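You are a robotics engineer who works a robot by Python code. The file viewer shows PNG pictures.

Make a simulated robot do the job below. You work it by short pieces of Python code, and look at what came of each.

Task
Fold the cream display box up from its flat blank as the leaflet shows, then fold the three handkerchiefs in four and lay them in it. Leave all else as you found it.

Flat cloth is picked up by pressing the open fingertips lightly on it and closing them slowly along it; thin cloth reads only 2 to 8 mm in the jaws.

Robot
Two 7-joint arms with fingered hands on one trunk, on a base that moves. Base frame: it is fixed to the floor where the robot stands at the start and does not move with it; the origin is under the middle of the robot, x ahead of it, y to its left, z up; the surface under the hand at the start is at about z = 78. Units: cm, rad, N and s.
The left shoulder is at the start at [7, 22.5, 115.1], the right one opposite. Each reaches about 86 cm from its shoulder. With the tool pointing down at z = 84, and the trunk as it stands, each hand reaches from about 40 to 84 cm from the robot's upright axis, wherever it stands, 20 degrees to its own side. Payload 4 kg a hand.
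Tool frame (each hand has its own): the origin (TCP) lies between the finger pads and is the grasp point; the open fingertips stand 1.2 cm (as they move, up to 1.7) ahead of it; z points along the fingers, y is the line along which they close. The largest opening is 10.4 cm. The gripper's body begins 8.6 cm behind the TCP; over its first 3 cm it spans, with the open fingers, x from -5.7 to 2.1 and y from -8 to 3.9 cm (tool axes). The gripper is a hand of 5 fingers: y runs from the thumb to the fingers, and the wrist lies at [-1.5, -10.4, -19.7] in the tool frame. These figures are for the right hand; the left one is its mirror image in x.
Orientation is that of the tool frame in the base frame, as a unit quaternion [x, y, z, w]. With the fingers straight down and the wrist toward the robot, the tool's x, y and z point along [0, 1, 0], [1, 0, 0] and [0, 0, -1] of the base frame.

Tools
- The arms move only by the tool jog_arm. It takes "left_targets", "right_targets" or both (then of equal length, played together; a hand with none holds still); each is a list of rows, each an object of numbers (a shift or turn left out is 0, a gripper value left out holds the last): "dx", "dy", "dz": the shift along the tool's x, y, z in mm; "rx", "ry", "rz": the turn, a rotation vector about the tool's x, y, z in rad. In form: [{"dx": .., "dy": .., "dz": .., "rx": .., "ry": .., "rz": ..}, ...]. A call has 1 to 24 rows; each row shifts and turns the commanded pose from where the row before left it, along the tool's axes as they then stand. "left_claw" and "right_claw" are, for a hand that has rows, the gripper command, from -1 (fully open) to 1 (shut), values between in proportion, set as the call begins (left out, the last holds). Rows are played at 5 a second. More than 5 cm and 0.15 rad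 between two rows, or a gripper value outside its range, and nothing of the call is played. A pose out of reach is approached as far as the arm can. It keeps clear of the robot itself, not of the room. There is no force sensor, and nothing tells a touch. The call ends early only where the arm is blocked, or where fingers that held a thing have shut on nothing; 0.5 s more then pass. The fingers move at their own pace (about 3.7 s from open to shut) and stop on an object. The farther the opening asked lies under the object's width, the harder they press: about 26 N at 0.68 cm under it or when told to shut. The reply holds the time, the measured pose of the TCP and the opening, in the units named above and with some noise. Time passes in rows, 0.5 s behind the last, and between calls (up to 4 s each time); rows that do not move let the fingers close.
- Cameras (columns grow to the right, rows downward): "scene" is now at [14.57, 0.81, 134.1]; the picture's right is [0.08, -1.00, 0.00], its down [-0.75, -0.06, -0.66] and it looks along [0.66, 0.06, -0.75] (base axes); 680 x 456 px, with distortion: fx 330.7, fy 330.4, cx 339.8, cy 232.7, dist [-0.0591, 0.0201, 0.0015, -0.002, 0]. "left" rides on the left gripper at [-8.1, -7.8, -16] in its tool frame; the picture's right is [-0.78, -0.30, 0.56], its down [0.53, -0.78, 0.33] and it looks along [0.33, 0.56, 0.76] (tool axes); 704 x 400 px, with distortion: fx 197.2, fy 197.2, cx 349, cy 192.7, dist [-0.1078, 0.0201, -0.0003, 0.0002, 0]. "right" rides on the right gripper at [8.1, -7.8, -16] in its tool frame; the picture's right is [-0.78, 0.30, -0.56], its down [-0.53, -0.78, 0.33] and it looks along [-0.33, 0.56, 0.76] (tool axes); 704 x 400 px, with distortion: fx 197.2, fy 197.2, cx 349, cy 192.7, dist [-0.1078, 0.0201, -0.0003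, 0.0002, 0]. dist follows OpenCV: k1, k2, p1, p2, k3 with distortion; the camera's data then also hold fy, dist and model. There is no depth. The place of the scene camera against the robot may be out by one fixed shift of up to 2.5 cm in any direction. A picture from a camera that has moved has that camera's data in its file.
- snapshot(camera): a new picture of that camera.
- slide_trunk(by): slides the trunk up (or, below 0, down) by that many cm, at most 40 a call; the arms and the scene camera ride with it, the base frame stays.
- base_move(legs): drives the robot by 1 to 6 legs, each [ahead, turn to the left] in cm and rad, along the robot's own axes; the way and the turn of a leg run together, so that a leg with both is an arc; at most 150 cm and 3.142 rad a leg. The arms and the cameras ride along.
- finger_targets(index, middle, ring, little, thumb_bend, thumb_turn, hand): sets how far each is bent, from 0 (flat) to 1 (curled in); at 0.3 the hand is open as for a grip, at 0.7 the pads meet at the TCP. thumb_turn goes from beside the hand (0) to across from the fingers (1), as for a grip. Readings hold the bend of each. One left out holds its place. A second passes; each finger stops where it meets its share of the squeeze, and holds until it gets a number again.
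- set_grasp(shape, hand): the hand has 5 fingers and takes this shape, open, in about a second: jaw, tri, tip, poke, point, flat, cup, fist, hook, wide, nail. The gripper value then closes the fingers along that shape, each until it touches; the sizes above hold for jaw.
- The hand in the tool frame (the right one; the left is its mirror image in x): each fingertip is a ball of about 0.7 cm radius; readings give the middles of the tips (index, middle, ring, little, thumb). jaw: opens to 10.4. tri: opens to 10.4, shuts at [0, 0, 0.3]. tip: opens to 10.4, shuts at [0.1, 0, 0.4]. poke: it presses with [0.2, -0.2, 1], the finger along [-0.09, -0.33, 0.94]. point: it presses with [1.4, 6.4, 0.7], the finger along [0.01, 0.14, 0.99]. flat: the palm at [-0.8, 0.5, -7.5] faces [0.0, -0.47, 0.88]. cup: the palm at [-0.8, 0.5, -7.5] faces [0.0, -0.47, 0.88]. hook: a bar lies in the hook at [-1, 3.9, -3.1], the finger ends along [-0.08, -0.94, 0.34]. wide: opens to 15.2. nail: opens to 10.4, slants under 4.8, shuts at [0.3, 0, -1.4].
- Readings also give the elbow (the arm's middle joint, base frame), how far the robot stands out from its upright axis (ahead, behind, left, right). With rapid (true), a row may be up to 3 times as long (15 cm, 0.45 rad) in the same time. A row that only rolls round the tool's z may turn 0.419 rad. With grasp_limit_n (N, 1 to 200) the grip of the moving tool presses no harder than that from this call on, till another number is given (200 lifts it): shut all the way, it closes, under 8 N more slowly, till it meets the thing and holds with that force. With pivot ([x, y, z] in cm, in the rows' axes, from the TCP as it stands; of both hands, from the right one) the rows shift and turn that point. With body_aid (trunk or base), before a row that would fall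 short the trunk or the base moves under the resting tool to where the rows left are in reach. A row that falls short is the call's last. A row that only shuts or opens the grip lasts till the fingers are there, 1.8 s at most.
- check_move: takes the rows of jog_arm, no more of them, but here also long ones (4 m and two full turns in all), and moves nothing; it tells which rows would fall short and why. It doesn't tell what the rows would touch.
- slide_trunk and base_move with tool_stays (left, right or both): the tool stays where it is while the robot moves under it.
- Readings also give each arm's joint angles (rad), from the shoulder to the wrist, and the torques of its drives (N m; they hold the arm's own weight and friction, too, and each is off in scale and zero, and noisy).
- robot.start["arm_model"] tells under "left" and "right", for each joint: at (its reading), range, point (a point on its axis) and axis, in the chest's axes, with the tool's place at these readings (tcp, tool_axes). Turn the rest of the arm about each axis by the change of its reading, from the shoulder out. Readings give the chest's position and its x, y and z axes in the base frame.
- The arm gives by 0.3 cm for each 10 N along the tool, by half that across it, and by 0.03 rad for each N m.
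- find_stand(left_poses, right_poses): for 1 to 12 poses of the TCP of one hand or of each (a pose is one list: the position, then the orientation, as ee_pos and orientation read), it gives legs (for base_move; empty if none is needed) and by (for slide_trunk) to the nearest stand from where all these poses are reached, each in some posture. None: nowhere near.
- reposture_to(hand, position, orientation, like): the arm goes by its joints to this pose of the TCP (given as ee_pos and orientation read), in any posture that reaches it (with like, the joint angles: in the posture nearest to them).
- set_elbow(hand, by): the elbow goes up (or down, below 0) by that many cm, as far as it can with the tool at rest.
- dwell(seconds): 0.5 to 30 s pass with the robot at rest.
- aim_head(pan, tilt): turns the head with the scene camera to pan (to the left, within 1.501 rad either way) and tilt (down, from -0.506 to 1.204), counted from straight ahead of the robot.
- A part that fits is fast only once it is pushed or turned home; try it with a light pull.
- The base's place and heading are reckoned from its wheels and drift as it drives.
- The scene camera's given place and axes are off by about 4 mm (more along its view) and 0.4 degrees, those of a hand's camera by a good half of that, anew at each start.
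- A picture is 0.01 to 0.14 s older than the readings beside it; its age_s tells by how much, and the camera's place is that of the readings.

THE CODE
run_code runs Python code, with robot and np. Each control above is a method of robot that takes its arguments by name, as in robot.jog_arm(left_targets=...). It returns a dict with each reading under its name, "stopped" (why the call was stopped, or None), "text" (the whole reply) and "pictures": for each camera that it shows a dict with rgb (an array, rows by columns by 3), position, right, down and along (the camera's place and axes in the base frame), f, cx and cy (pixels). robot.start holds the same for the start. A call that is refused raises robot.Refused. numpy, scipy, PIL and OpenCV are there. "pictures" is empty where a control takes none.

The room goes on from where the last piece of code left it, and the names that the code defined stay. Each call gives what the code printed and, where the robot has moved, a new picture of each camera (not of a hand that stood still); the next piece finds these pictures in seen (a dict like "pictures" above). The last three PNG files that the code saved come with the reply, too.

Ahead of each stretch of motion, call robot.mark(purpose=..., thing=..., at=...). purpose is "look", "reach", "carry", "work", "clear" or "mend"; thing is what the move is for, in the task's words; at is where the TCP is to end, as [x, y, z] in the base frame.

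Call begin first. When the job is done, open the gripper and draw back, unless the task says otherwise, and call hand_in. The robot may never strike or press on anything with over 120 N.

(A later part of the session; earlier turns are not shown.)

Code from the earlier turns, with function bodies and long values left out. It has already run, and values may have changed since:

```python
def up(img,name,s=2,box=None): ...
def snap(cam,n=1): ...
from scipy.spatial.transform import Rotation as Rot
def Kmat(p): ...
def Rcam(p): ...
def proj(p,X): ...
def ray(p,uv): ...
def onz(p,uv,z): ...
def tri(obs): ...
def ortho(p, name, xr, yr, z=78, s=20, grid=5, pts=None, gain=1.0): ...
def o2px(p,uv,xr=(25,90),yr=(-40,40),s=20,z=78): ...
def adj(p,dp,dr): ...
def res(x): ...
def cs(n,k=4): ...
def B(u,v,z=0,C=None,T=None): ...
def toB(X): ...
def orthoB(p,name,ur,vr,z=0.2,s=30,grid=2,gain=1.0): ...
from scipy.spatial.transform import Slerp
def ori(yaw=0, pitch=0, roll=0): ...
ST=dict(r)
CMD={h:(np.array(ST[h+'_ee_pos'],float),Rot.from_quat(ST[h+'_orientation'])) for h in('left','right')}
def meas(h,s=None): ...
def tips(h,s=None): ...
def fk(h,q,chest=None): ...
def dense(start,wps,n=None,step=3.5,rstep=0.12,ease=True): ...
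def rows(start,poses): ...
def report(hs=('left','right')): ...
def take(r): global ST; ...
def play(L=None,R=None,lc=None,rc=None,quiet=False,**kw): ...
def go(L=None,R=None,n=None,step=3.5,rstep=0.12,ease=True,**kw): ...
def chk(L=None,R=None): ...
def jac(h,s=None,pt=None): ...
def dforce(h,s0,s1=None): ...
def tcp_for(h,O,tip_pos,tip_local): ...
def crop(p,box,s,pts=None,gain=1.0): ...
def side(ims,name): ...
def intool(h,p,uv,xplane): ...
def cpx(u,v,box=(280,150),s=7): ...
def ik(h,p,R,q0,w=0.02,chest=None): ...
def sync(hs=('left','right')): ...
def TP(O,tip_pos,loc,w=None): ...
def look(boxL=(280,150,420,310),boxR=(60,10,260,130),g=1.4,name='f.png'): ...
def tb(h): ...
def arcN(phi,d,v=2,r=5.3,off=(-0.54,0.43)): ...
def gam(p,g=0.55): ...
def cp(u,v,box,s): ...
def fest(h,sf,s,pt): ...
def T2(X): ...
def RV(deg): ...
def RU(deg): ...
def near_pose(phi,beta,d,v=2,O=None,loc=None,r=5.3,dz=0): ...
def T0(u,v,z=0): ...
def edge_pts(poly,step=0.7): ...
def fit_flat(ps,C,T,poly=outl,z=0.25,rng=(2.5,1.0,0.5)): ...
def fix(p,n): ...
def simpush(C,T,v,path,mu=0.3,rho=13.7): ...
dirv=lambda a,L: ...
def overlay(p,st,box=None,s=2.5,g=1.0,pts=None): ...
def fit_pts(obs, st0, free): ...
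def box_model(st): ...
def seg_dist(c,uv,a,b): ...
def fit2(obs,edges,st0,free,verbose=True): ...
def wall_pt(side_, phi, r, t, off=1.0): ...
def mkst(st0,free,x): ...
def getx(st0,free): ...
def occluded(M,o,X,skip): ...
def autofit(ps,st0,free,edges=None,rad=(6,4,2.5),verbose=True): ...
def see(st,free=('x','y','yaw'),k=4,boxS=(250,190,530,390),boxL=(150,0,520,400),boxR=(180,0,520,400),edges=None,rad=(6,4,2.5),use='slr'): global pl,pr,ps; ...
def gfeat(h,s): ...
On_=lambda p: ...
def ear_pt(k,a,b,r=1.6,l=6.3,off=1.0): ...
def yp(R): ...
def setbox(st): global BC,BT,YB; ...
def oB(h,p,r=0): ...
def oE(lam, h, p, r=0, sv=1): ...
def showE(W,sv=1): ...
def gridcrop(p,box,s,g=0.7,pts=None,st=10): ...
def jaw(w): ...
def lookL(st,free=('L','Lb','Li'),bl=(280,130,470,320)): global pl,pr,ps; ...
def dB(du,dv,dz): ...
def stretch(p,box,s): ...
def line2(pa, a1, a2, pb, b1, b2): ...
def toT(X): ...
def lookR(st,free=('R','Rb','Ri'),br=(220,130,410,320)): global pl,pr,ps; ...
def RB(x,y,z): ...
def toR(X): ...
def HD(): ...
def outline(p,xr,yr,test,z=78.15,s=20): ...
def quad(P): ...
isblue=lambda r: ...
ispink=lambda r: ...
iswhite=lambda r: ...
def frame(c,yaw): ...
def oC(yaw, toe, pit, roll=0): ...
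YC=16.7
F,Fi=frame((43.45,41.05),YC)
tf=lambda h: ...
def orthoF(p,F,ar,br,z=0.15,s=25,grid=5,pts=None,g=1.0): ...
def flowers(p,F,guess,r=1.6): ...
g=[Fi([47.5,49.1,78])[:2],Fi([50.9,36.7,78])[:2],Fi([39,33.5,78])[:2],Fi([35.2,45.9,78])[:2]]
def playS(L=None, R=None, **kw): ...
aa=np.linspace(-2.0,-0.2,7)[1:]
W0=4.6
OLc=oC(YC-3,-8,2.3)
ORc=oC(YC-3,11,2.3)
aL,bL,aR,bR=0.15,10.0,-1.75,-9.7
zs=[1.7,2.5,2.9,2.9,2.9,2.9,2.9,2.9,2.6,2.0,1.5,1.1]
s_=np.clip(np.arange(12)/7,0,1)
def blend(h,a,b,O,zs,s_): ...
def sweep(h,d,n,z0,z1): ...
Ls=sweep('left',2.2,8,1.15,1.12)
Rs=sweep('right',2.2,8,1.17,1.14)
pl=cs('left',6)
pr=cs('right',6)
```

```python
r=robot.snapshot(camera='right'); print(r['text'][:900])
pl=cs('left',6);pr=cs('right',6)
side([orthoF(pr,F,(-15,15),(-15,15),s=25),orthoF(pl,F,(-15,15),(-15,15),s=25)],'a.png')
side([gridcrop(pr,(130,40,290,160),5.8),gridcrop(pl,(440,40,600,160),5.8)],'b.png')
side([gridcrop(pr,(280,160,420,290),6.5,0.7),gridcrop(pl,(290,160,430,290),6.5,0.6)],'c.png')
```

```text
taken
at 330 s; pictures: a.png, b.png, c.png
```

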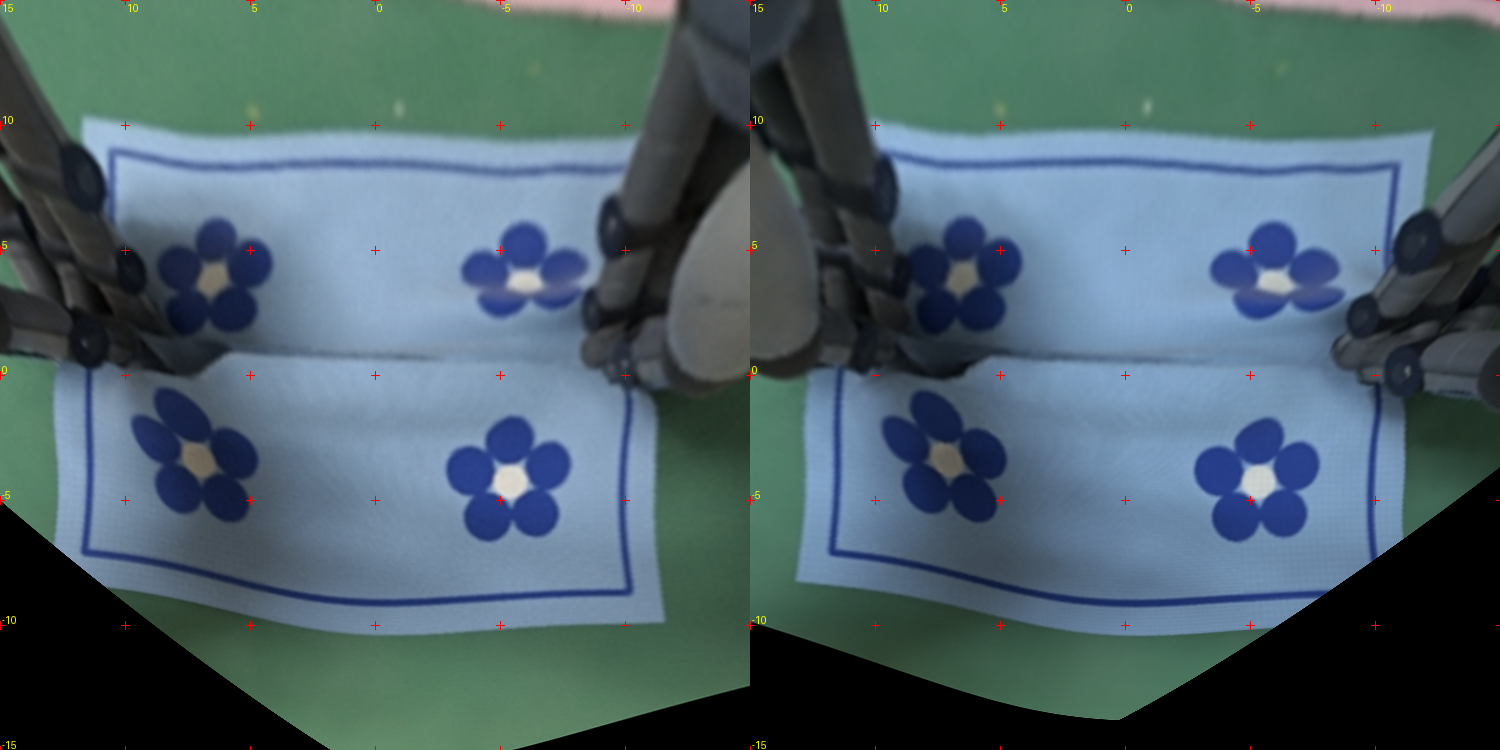

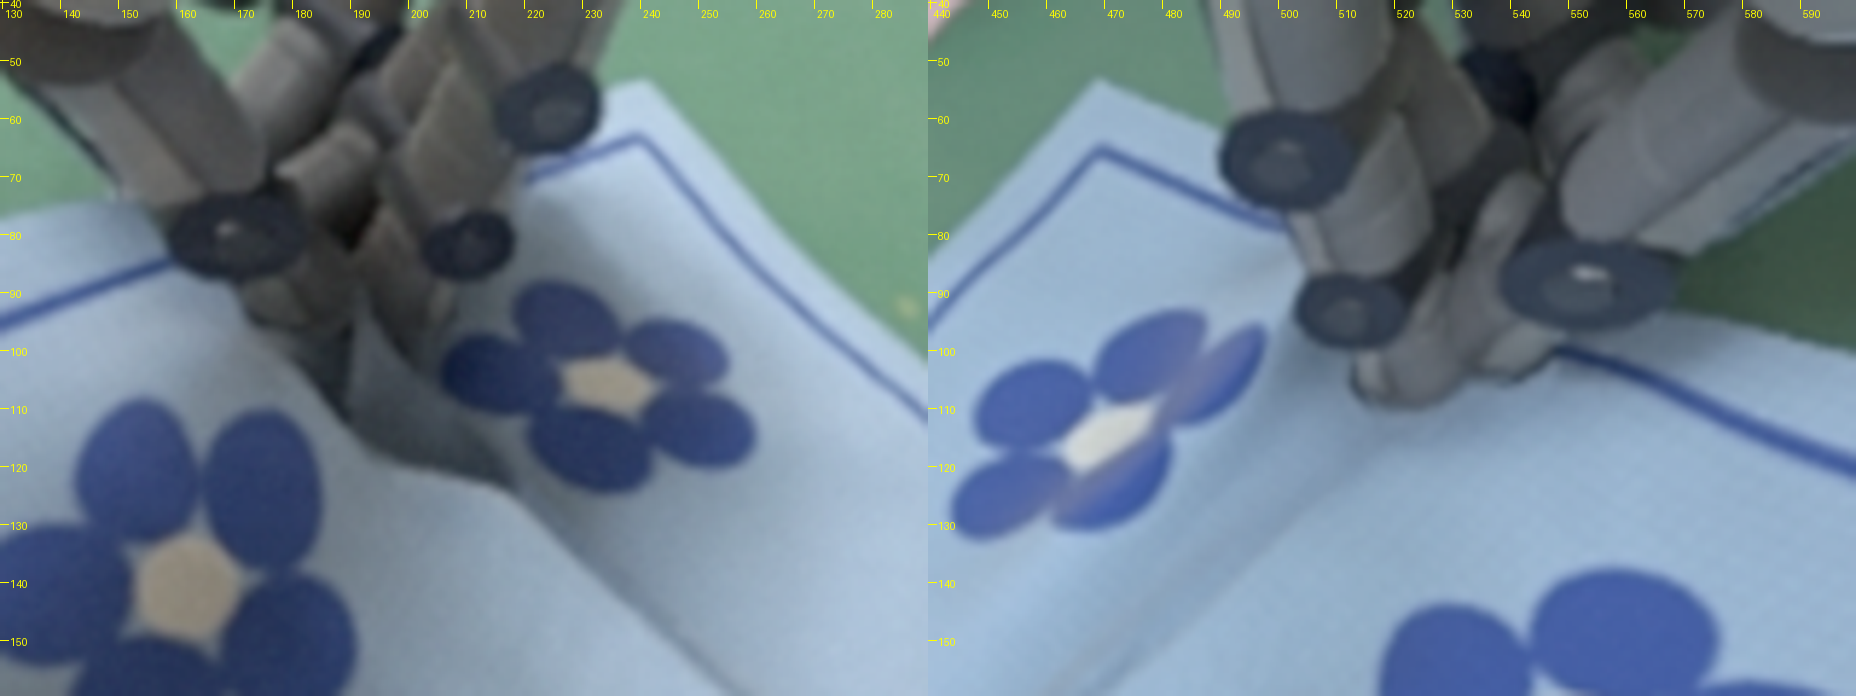

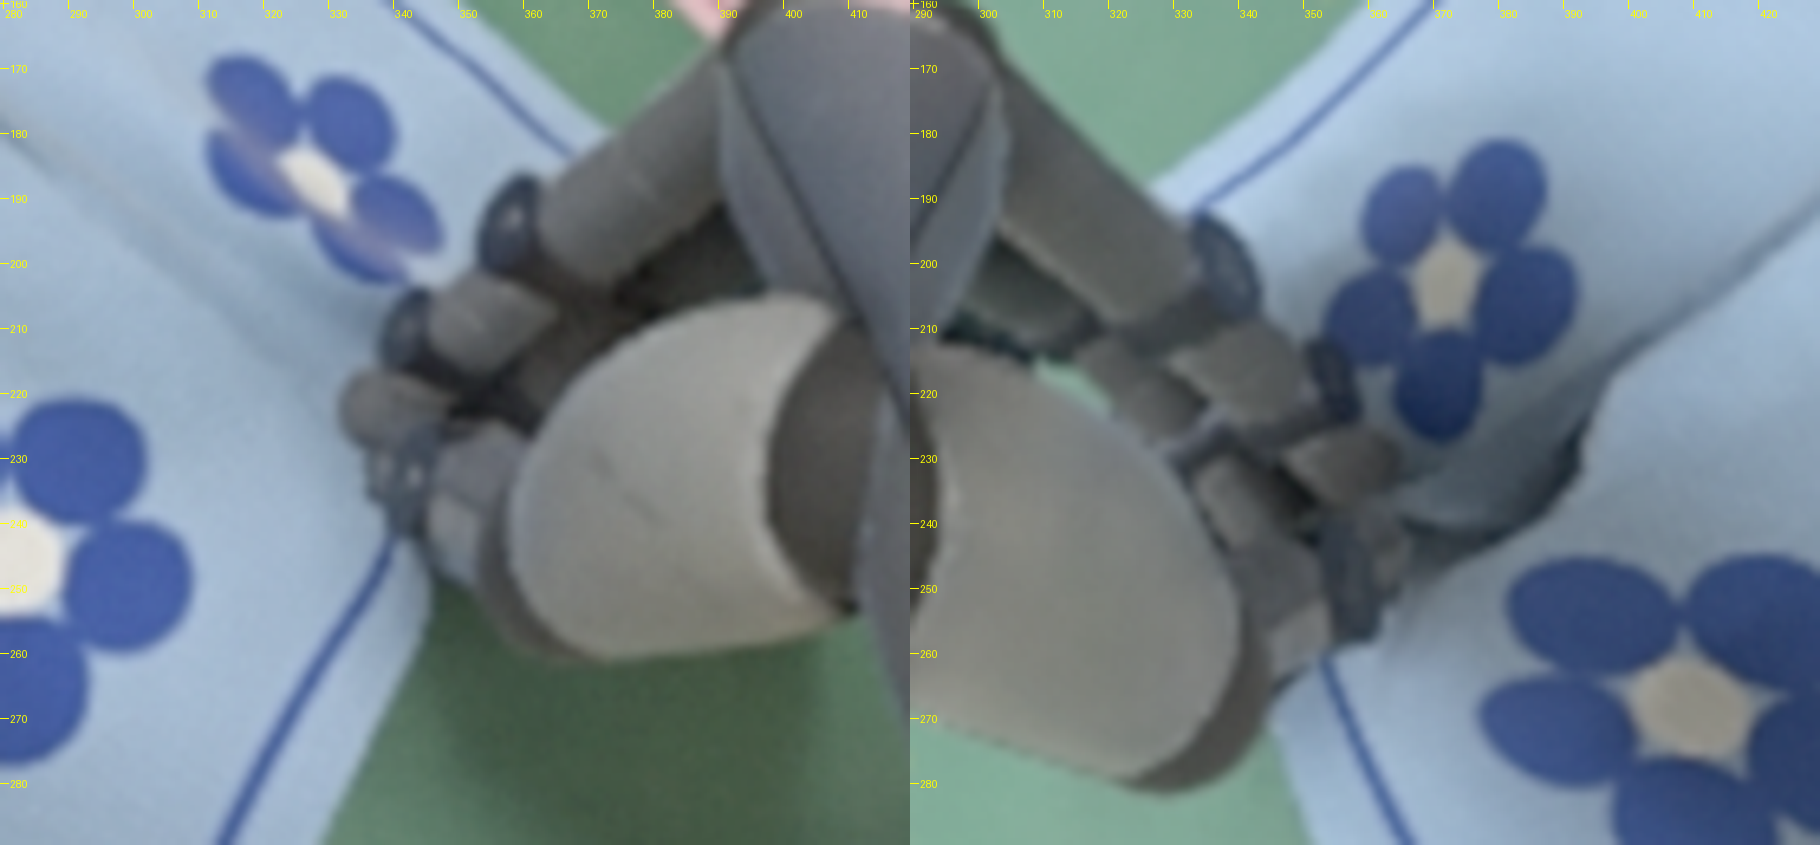

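```python
def up(h,dz): p,O=CMD[h]; return (p+[0,0,dz],O)
robot.mark(purpose='work',thing='blue handkerchief: lift by its middle line',at=up('left',3)[0].tolist())
playS(L=dense(CMD['left'],[up('left',2.2)],4),R=dense(CMD['right'],[up('right',3.0)],4))
print(ST['left_fingertips'],ST['right_fingertips'])
def look2(ar=(-15,15),br=(-15,15),bR=(60,0,400,300),bL=(300,0,640,300),s=2.8):
    global pl,pr
    cs('left',2);pl=cs('left',6);pr=cs('right',6)
    P_=np.r_[tf('left'),tf('right')]
    side([orthoF(pr,F,ar,br,s=25,pts=P_),orthoF(pl,F,ar,br,s=25,pts=P_)],'a.png')
    side([gridcrop(pr,bR,s,0.8,st=20),gridcrop(pl,bL,s,0.7,st=20)],'b.png')
look2()
```

```text
left pos [42.86 50.9  81.32] err [-0.05  0.01 -0.  ] rot err [ 0.002 -0.001 -0.   ] w 0.0 jaw bend [0.71, 0.73, 0.71, 0.72, 0.64, 1.0]
   q [0.597, 0.454, -0.93, 1.765, 0.236, -1.297, 0.85] tq [12.84, 1.31, 5.67, 5.63, -0.47, 0.54, 0.08] elbow [7.7, 70.6, 96.2]
right pos [46.57 32.11 82.22] err [ 0.01 -0.07  0.08] rot err [0.003 0.003 0.001] w 0.0 jaw bend [0.69, 0.72, 0.71, 0.71, 0.72, 1.0]
   q [0.592, 0.51, -0.892, 1.798, 0.342, -1.237, 0.712] tq [16.06, 3.35, 5.14, 4.37, -0.62, 0.71, -0.2] elbow [22.2, -0.8, 96.8]
[[-0.52, -0.14, 0.34], [1.08, -0.29, 0.29], [2.74, 0.05, 0.13], [4.32, 0.16, -1.23], [-0.08, -1.26, 0.1]] [[0.79, 0.49, 0.48], [-1.07, -0.14, 0.2], [-2.64, 0.29, 0.0], [-4.24, 0.66, -1.24], [0.0, -0.12, 0.01]]
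at 332 s; pictures: scene, right, left, a.png, b.png
```

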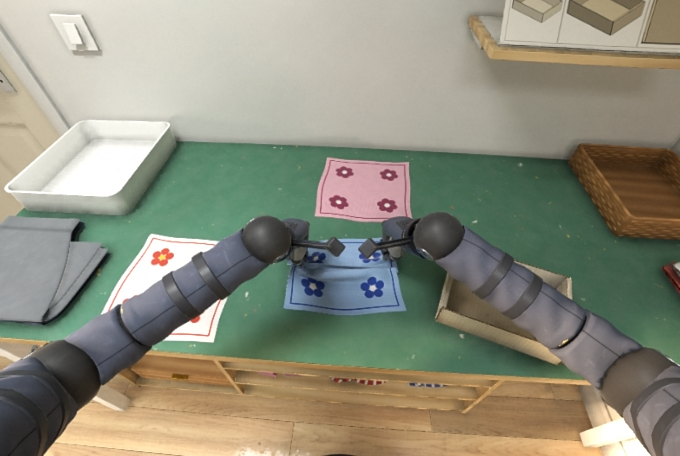

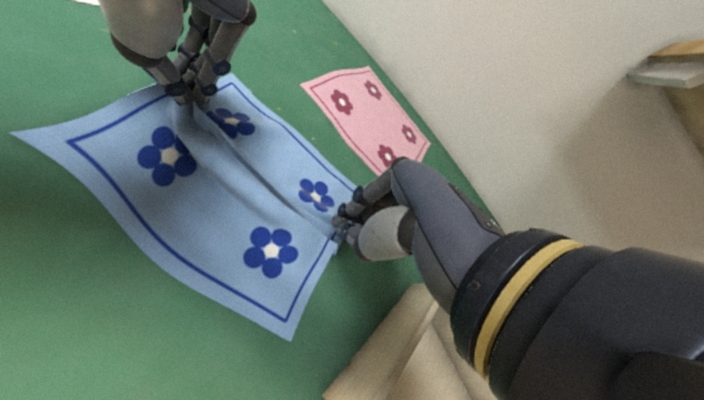

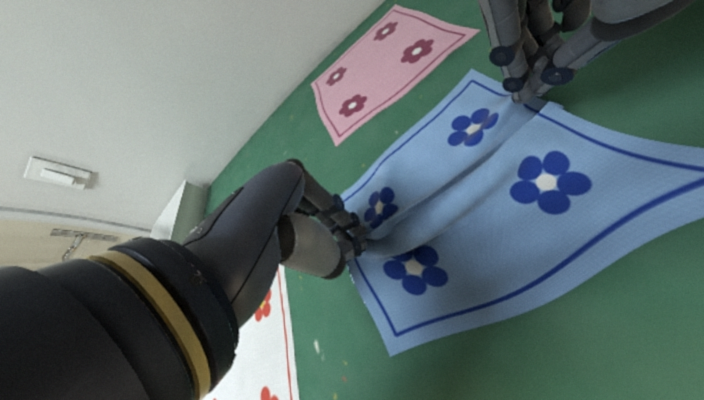

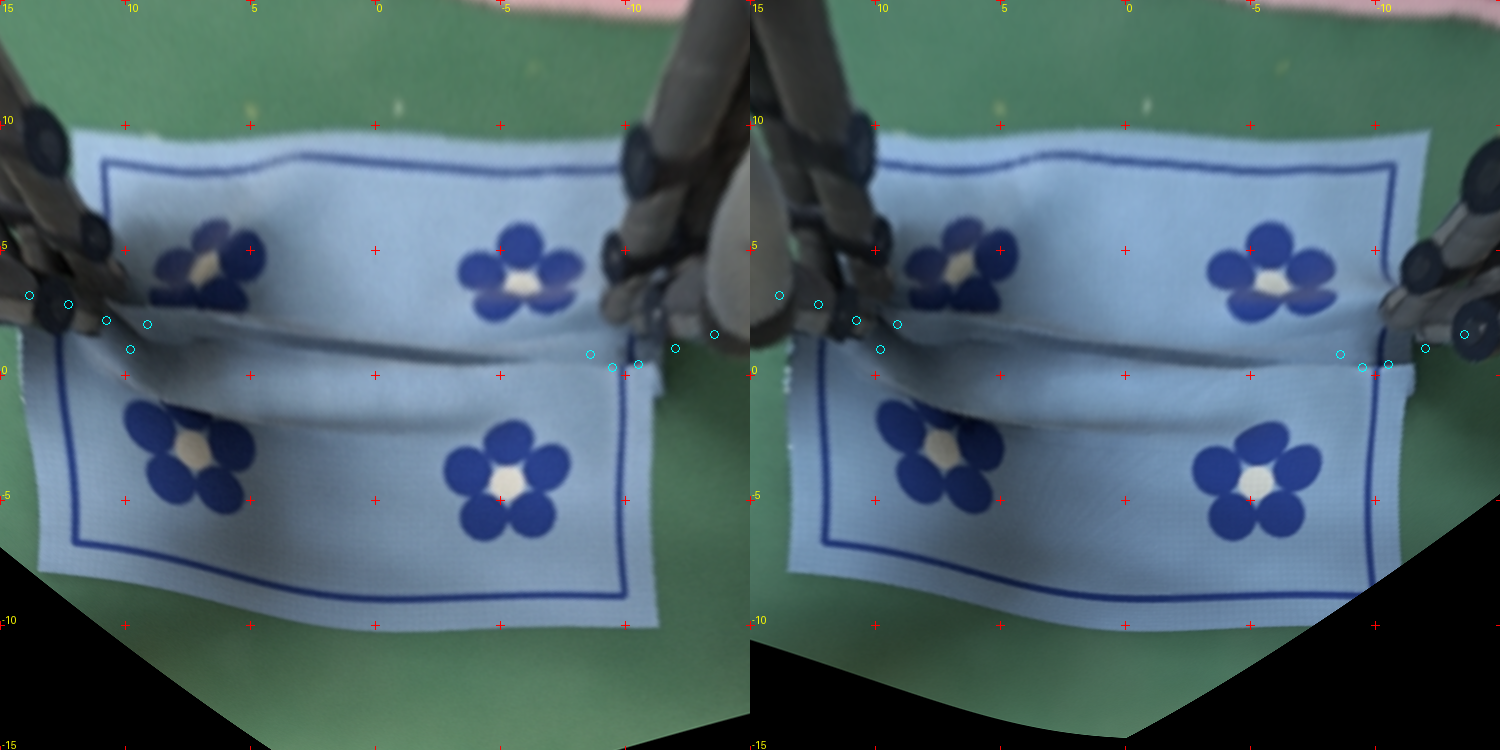

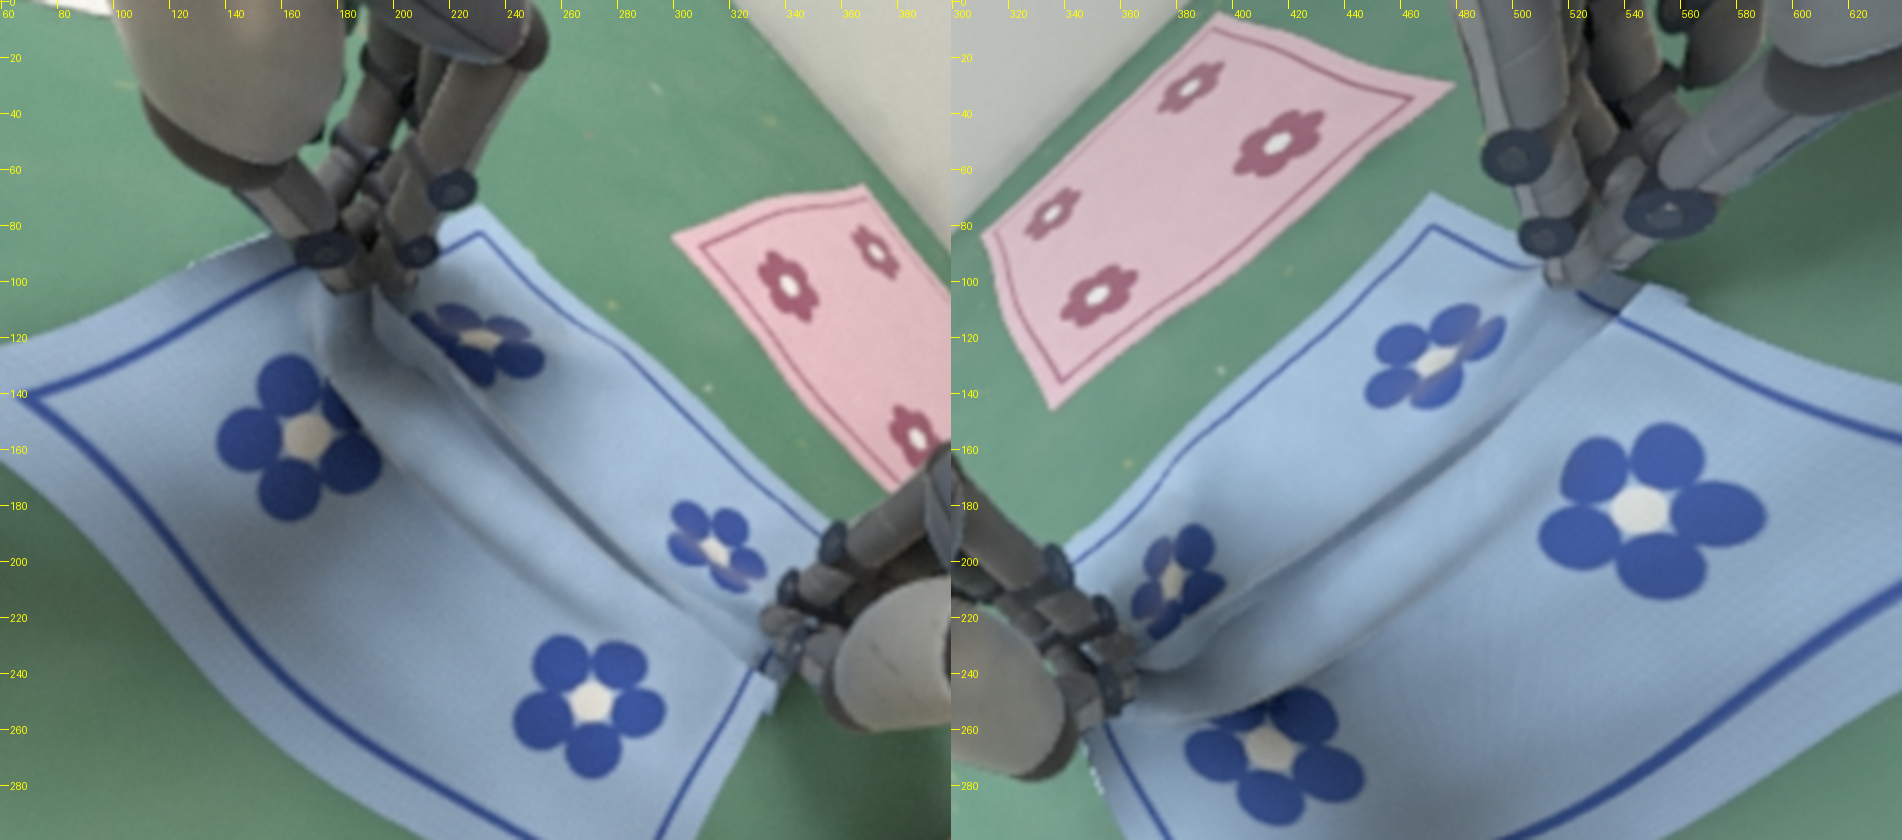

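```python
ORc=oC(YC,9,0.7)
robot.mark(purpose='mend',thing='blue handkerchief: smooth its right end',at=F(-1.3,-9.9,1.0).tolist())
zs=[4.1,4.0,3.8,3.5,3.1,2.6,2.0,1.45,1.05]; s_=np.clip((np.arange(9)+1)/6,0,1)
play(R=blend('right',1.4,-9.5,ORc,zs,s_),rc=1-4.9/5.2,quiet=True)
print(tf('right'))
Rs=sweep('right',-2.7,9,1.03,0.93)
play(R=Rs,rc=-1)
print(tf('right'))
look2()
```

```text
[[  4.49  -8.48   0.97]
 [  4.78 -10.13   0.98]
 [  4.99 -11.63   1.36]
 [  5.45 -13.11   2.48]
 [ -1.79 -10.04   0.93]]
right pos [45.18 31.13 79.06] err [ 0.09 -0.05  0.13] rot err [ 0.006 -0.004  0.002] w 9.64 jaw bend [0.3, 0.3, 0.3, 0.3, 0.35, 0.97]
   q [0.541, 0.541, -0.918, 1.785, 0.333, -1.168, 0.716] tq [14.27, 3.48, 3.87, 3.6, -0.31, 0.23, -0.27] elbow [20.9, -1.9, 96.3]
[[  4.42  -8.47   0.92]
 [  4.89 -10.16   0.87]
 [  5.2  -11.91   0.98]
 [  5.07 -13.34   3.12]
 [ -6.9  -10.85   0.78]]
at 337 s; pictures: scene, right, a.png, b.png
```

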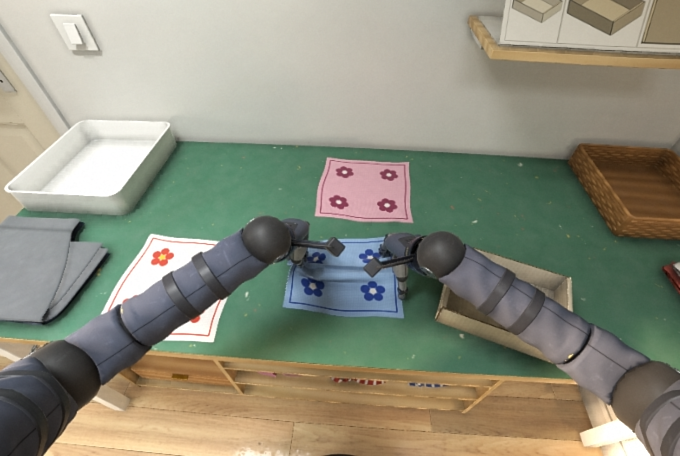

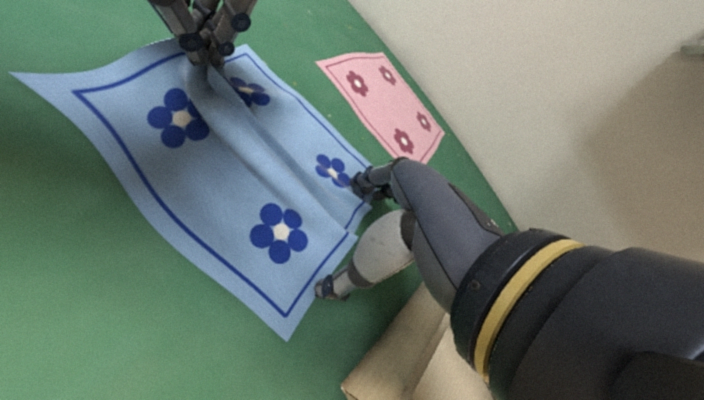

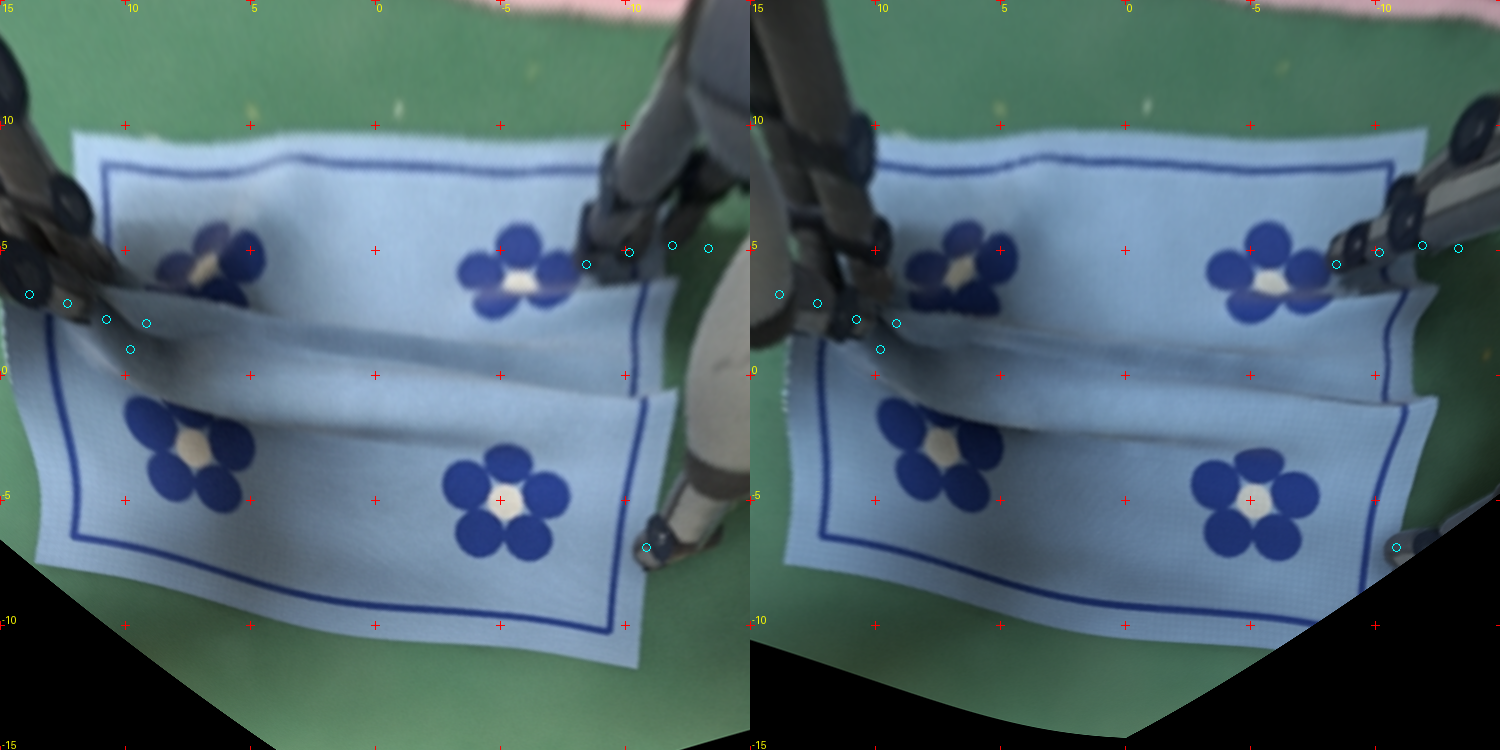

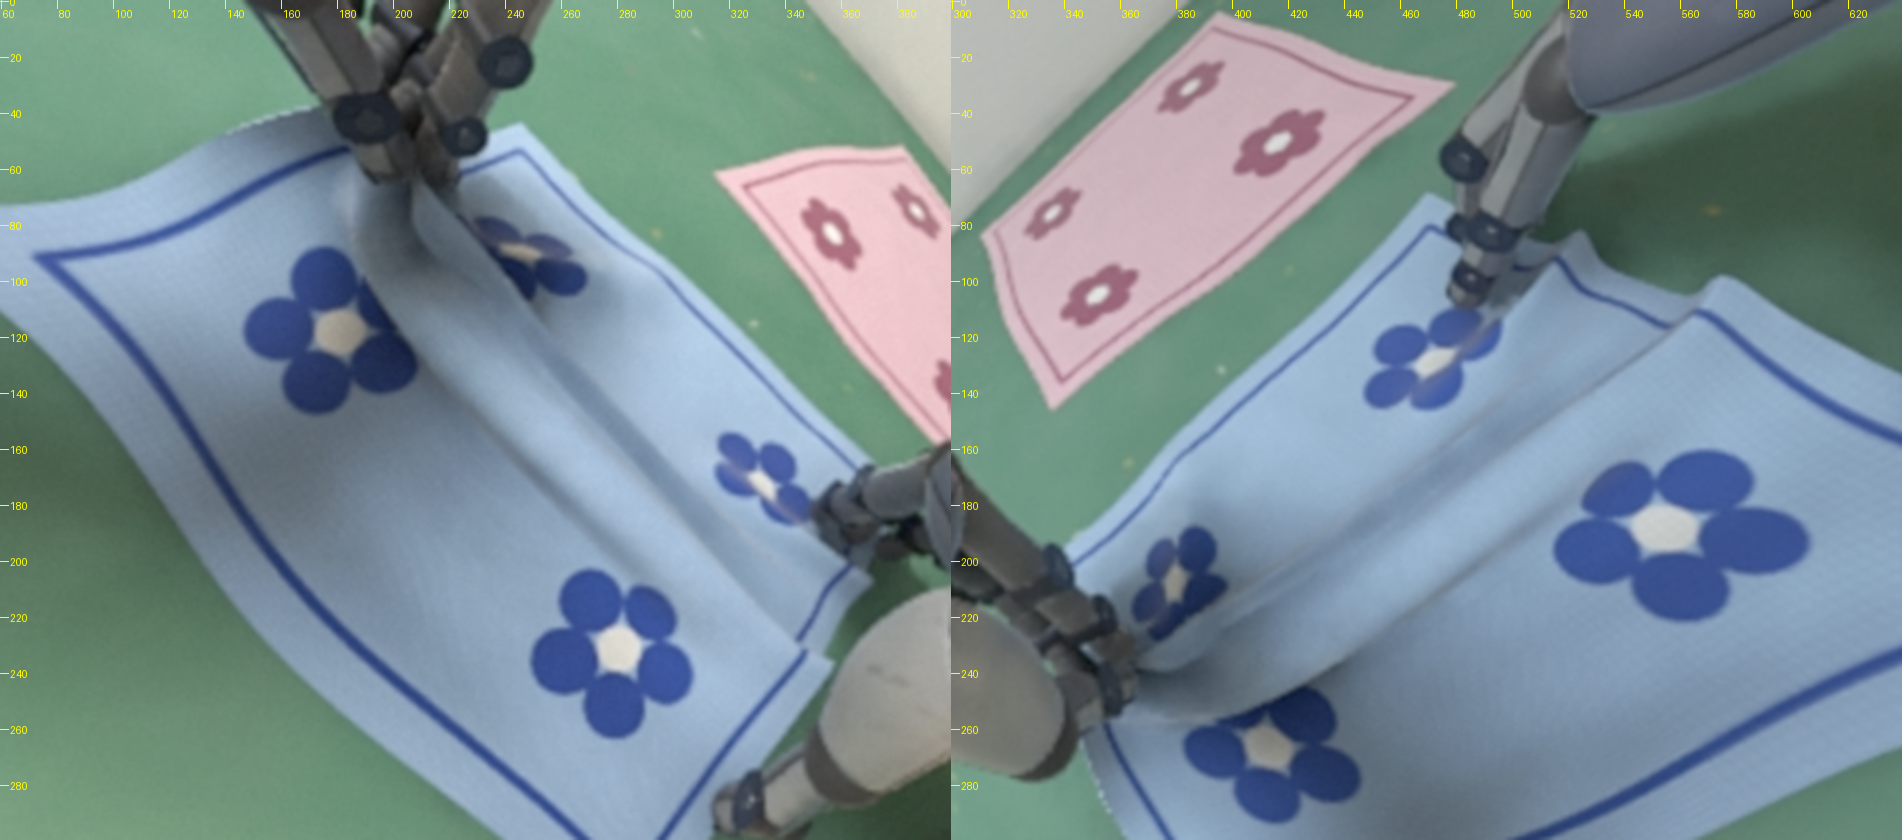

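```python
ORc=oC(YC,10,0.8)
print(chk(R=[(F(-0.7,-9.1,1.1),ORc),(F(1.1,-8.8,1.1),ORc)])['text'][:60])
robot.mark(purpose='mend',thing='blue handkerchief: pinch the right end of its middle line anew',at=F(-0.7,-9.2,1.05).tolist())
zs=[1.6,2.5,3.1,3.2,3.2,3.2,3.2,3.2,3.2,2.8,2.1,1.5,1.05]; s_=np.clip((np.arange(13))/7,0,1)
play(R=blend('right',-0.7,-9.2,ORc,zs,s_),rc=1-3.6/5.2)
print(tf('right'))
pl=cs('left',6); im0=gridcrop(pl,(450,40,630,170),5)
Rs=sweep('right',1.4,7,1.05,1.05)
robot.mark(purpose='work',thing='blue handkerchief: pinch up its middle line',at=Rs[-1][0].tolist())
playS(R=Rs+[Rs[-1]]*2,rc=1)
print(tf('right'))
cs('left',3); pl=cs('left',6); side([im0,gridcrop(pl,(450,40,630,170),5)],'b.png')
```

```text
every row is in reach
right fingertips at the last pose, as 
right pos [45.47 32.03 79.28] err [ 0.05 -0.01  0.23] rot err [ 0.007 -0.003  0.002] w 3.54 jaw bend [0.57, 0.56, 0.56, 0.56, 0.56, 1.0]
   q [0.555, 0.518, -0.918, 1.765, 0.34, -1.168, 0.691] tq [13.99, 2.76, 3.99, 3.63, -0.41, 0.48, -0.26] elbow [21.3, -1.1, 96.3]
[[  1.7   -8.13   0.95]
 [  1.99  -9.76   0.92]
 [  2.34 -11.4    1.19]
 [  2.86 -12.9    2.54]
 [ -3.29  -9.64   1.03]]
right pos [46.76 32.73 79.4 ] err [0.09 0.06 0.35] rot err [ 0.006 -0.005  0.002] w 0.0 jaw bend [0.71, 0.72, 0.72, 0.72, 0.62, 1.0]
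   q [0.583, 0.49, -0.916, 1.714, 0.353, -1.155, 0.672] tq [13.47, 3.76, 3.44, 4.01, -0.34, 0.4, -0.2] elbow [22.0, -0.2, 96.4]
[[  0.56  -8.43   1.28]
 [  0.96  -9.82   1.12]
 [  1.27 -11.67   1.4 ]
 [  1.65 -13.2    2.61]
 [ -0.76  -9.15   1.  ]]
at 344 s; pictures: scene, right, b.png
```

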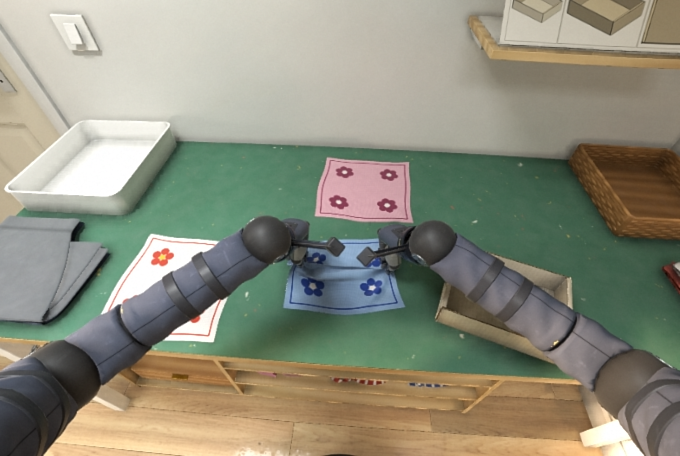

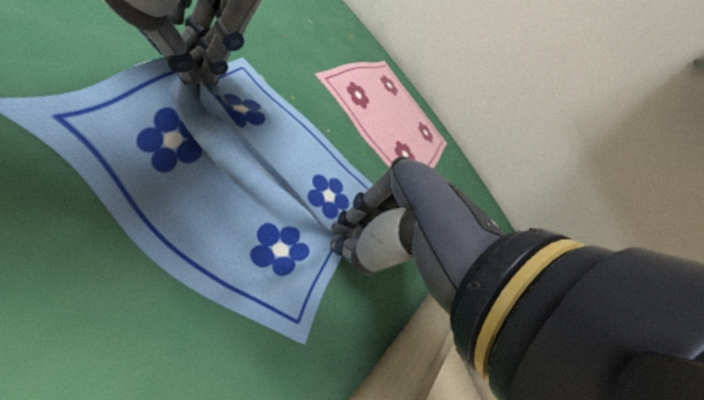

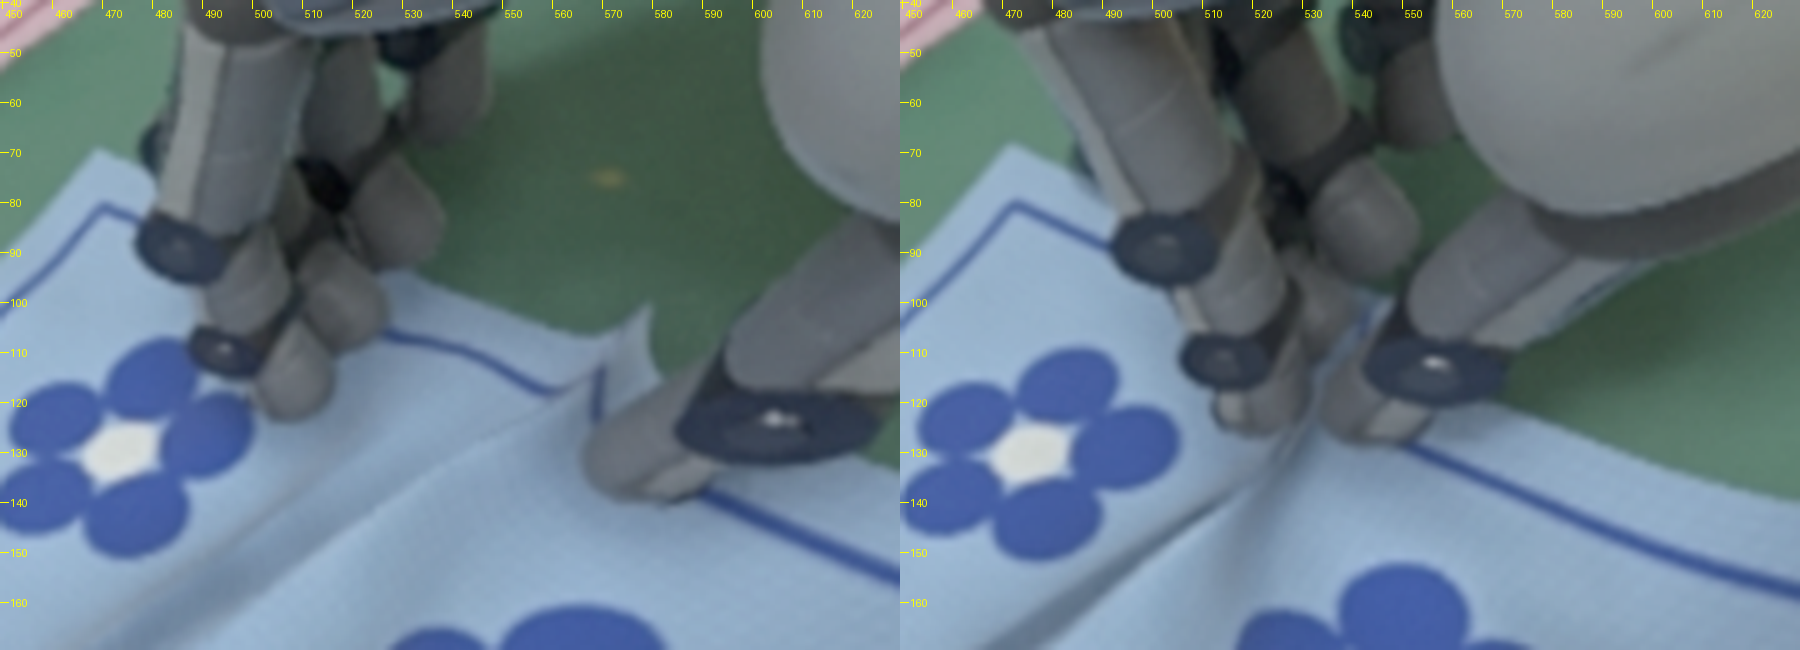

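```python
print(Fi(CMD['left'][0]).round(2),Fi(CMD['right'][0]).round(2))
OLc=oC(YC-2,-8,5); ORc=oC(YC-2,9,5)
Lw=[(F(2.3,9.9,5.0),CMD['left'][1]),(F(6.0,10.0,13.0),OLc)]; Rw=[(F(1.2,-9.2,5.0),CMD['right'][1]),(F(5.3,-9.4,13.0),ORc)]
robot.mark(purpose='work',thing='blue handkerchief: lift by its middle line, first fold',at=Lw[-1][0].tolist())
playS(L=dense(CMD['left'],Lw,10),R=dense(CMD['right'],Rw,10))
cs('left',4);pl=cs('left',4);pr=cs('right',4);ps=cs('scene',4)
side([gridcrop(pr,(60,0,420,330),2.6,0.8,st=20),gridcrop(pl,(280,0,640,330),2.6,0.7,st=20)],'b.png')
gridcrop(ps,(250,170,450,330),6,0.8).save('c.png')
```

```text
[2.31 9.58 3.32] [ 0.68 -8.96  1.05]
left pos [46.27 52.4  91.07] err [-0.05  0.05  0.07] rot err [-0.001  0.006 -0.001] w 0.0 jaw bend [0.71, 0.73, 0.71, 0.72, 0.64, 1.0]
   q [0.759, 0.435, -0.841, 1.803, 0.346, -1.459, 0.778] tq [14.71, 1.67, 6.41, 3.92, -0.84, 0.22, 0.03] elbow [11.7, 70.9, 99.4]
right pos [51.25 33.61 91.16] err [0.02 0.04 0.16] rot err [ 0.003 -0.001  0.001] w 0.0 jaw bend [0.71, 0.72, 0.72, 0.72, 0.65, 1.0]
   q [0.782, 0.459, -0.843, 1.766, 0.435, -1.361, 0.667] tq [18.4, 3.65, 5.84, 3.3, -1.18, 0.44, -0.27] elbow [26.5, 1.7, 100.1]
at 347 s; pictures: scene, right, left, b.png, c.png
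```

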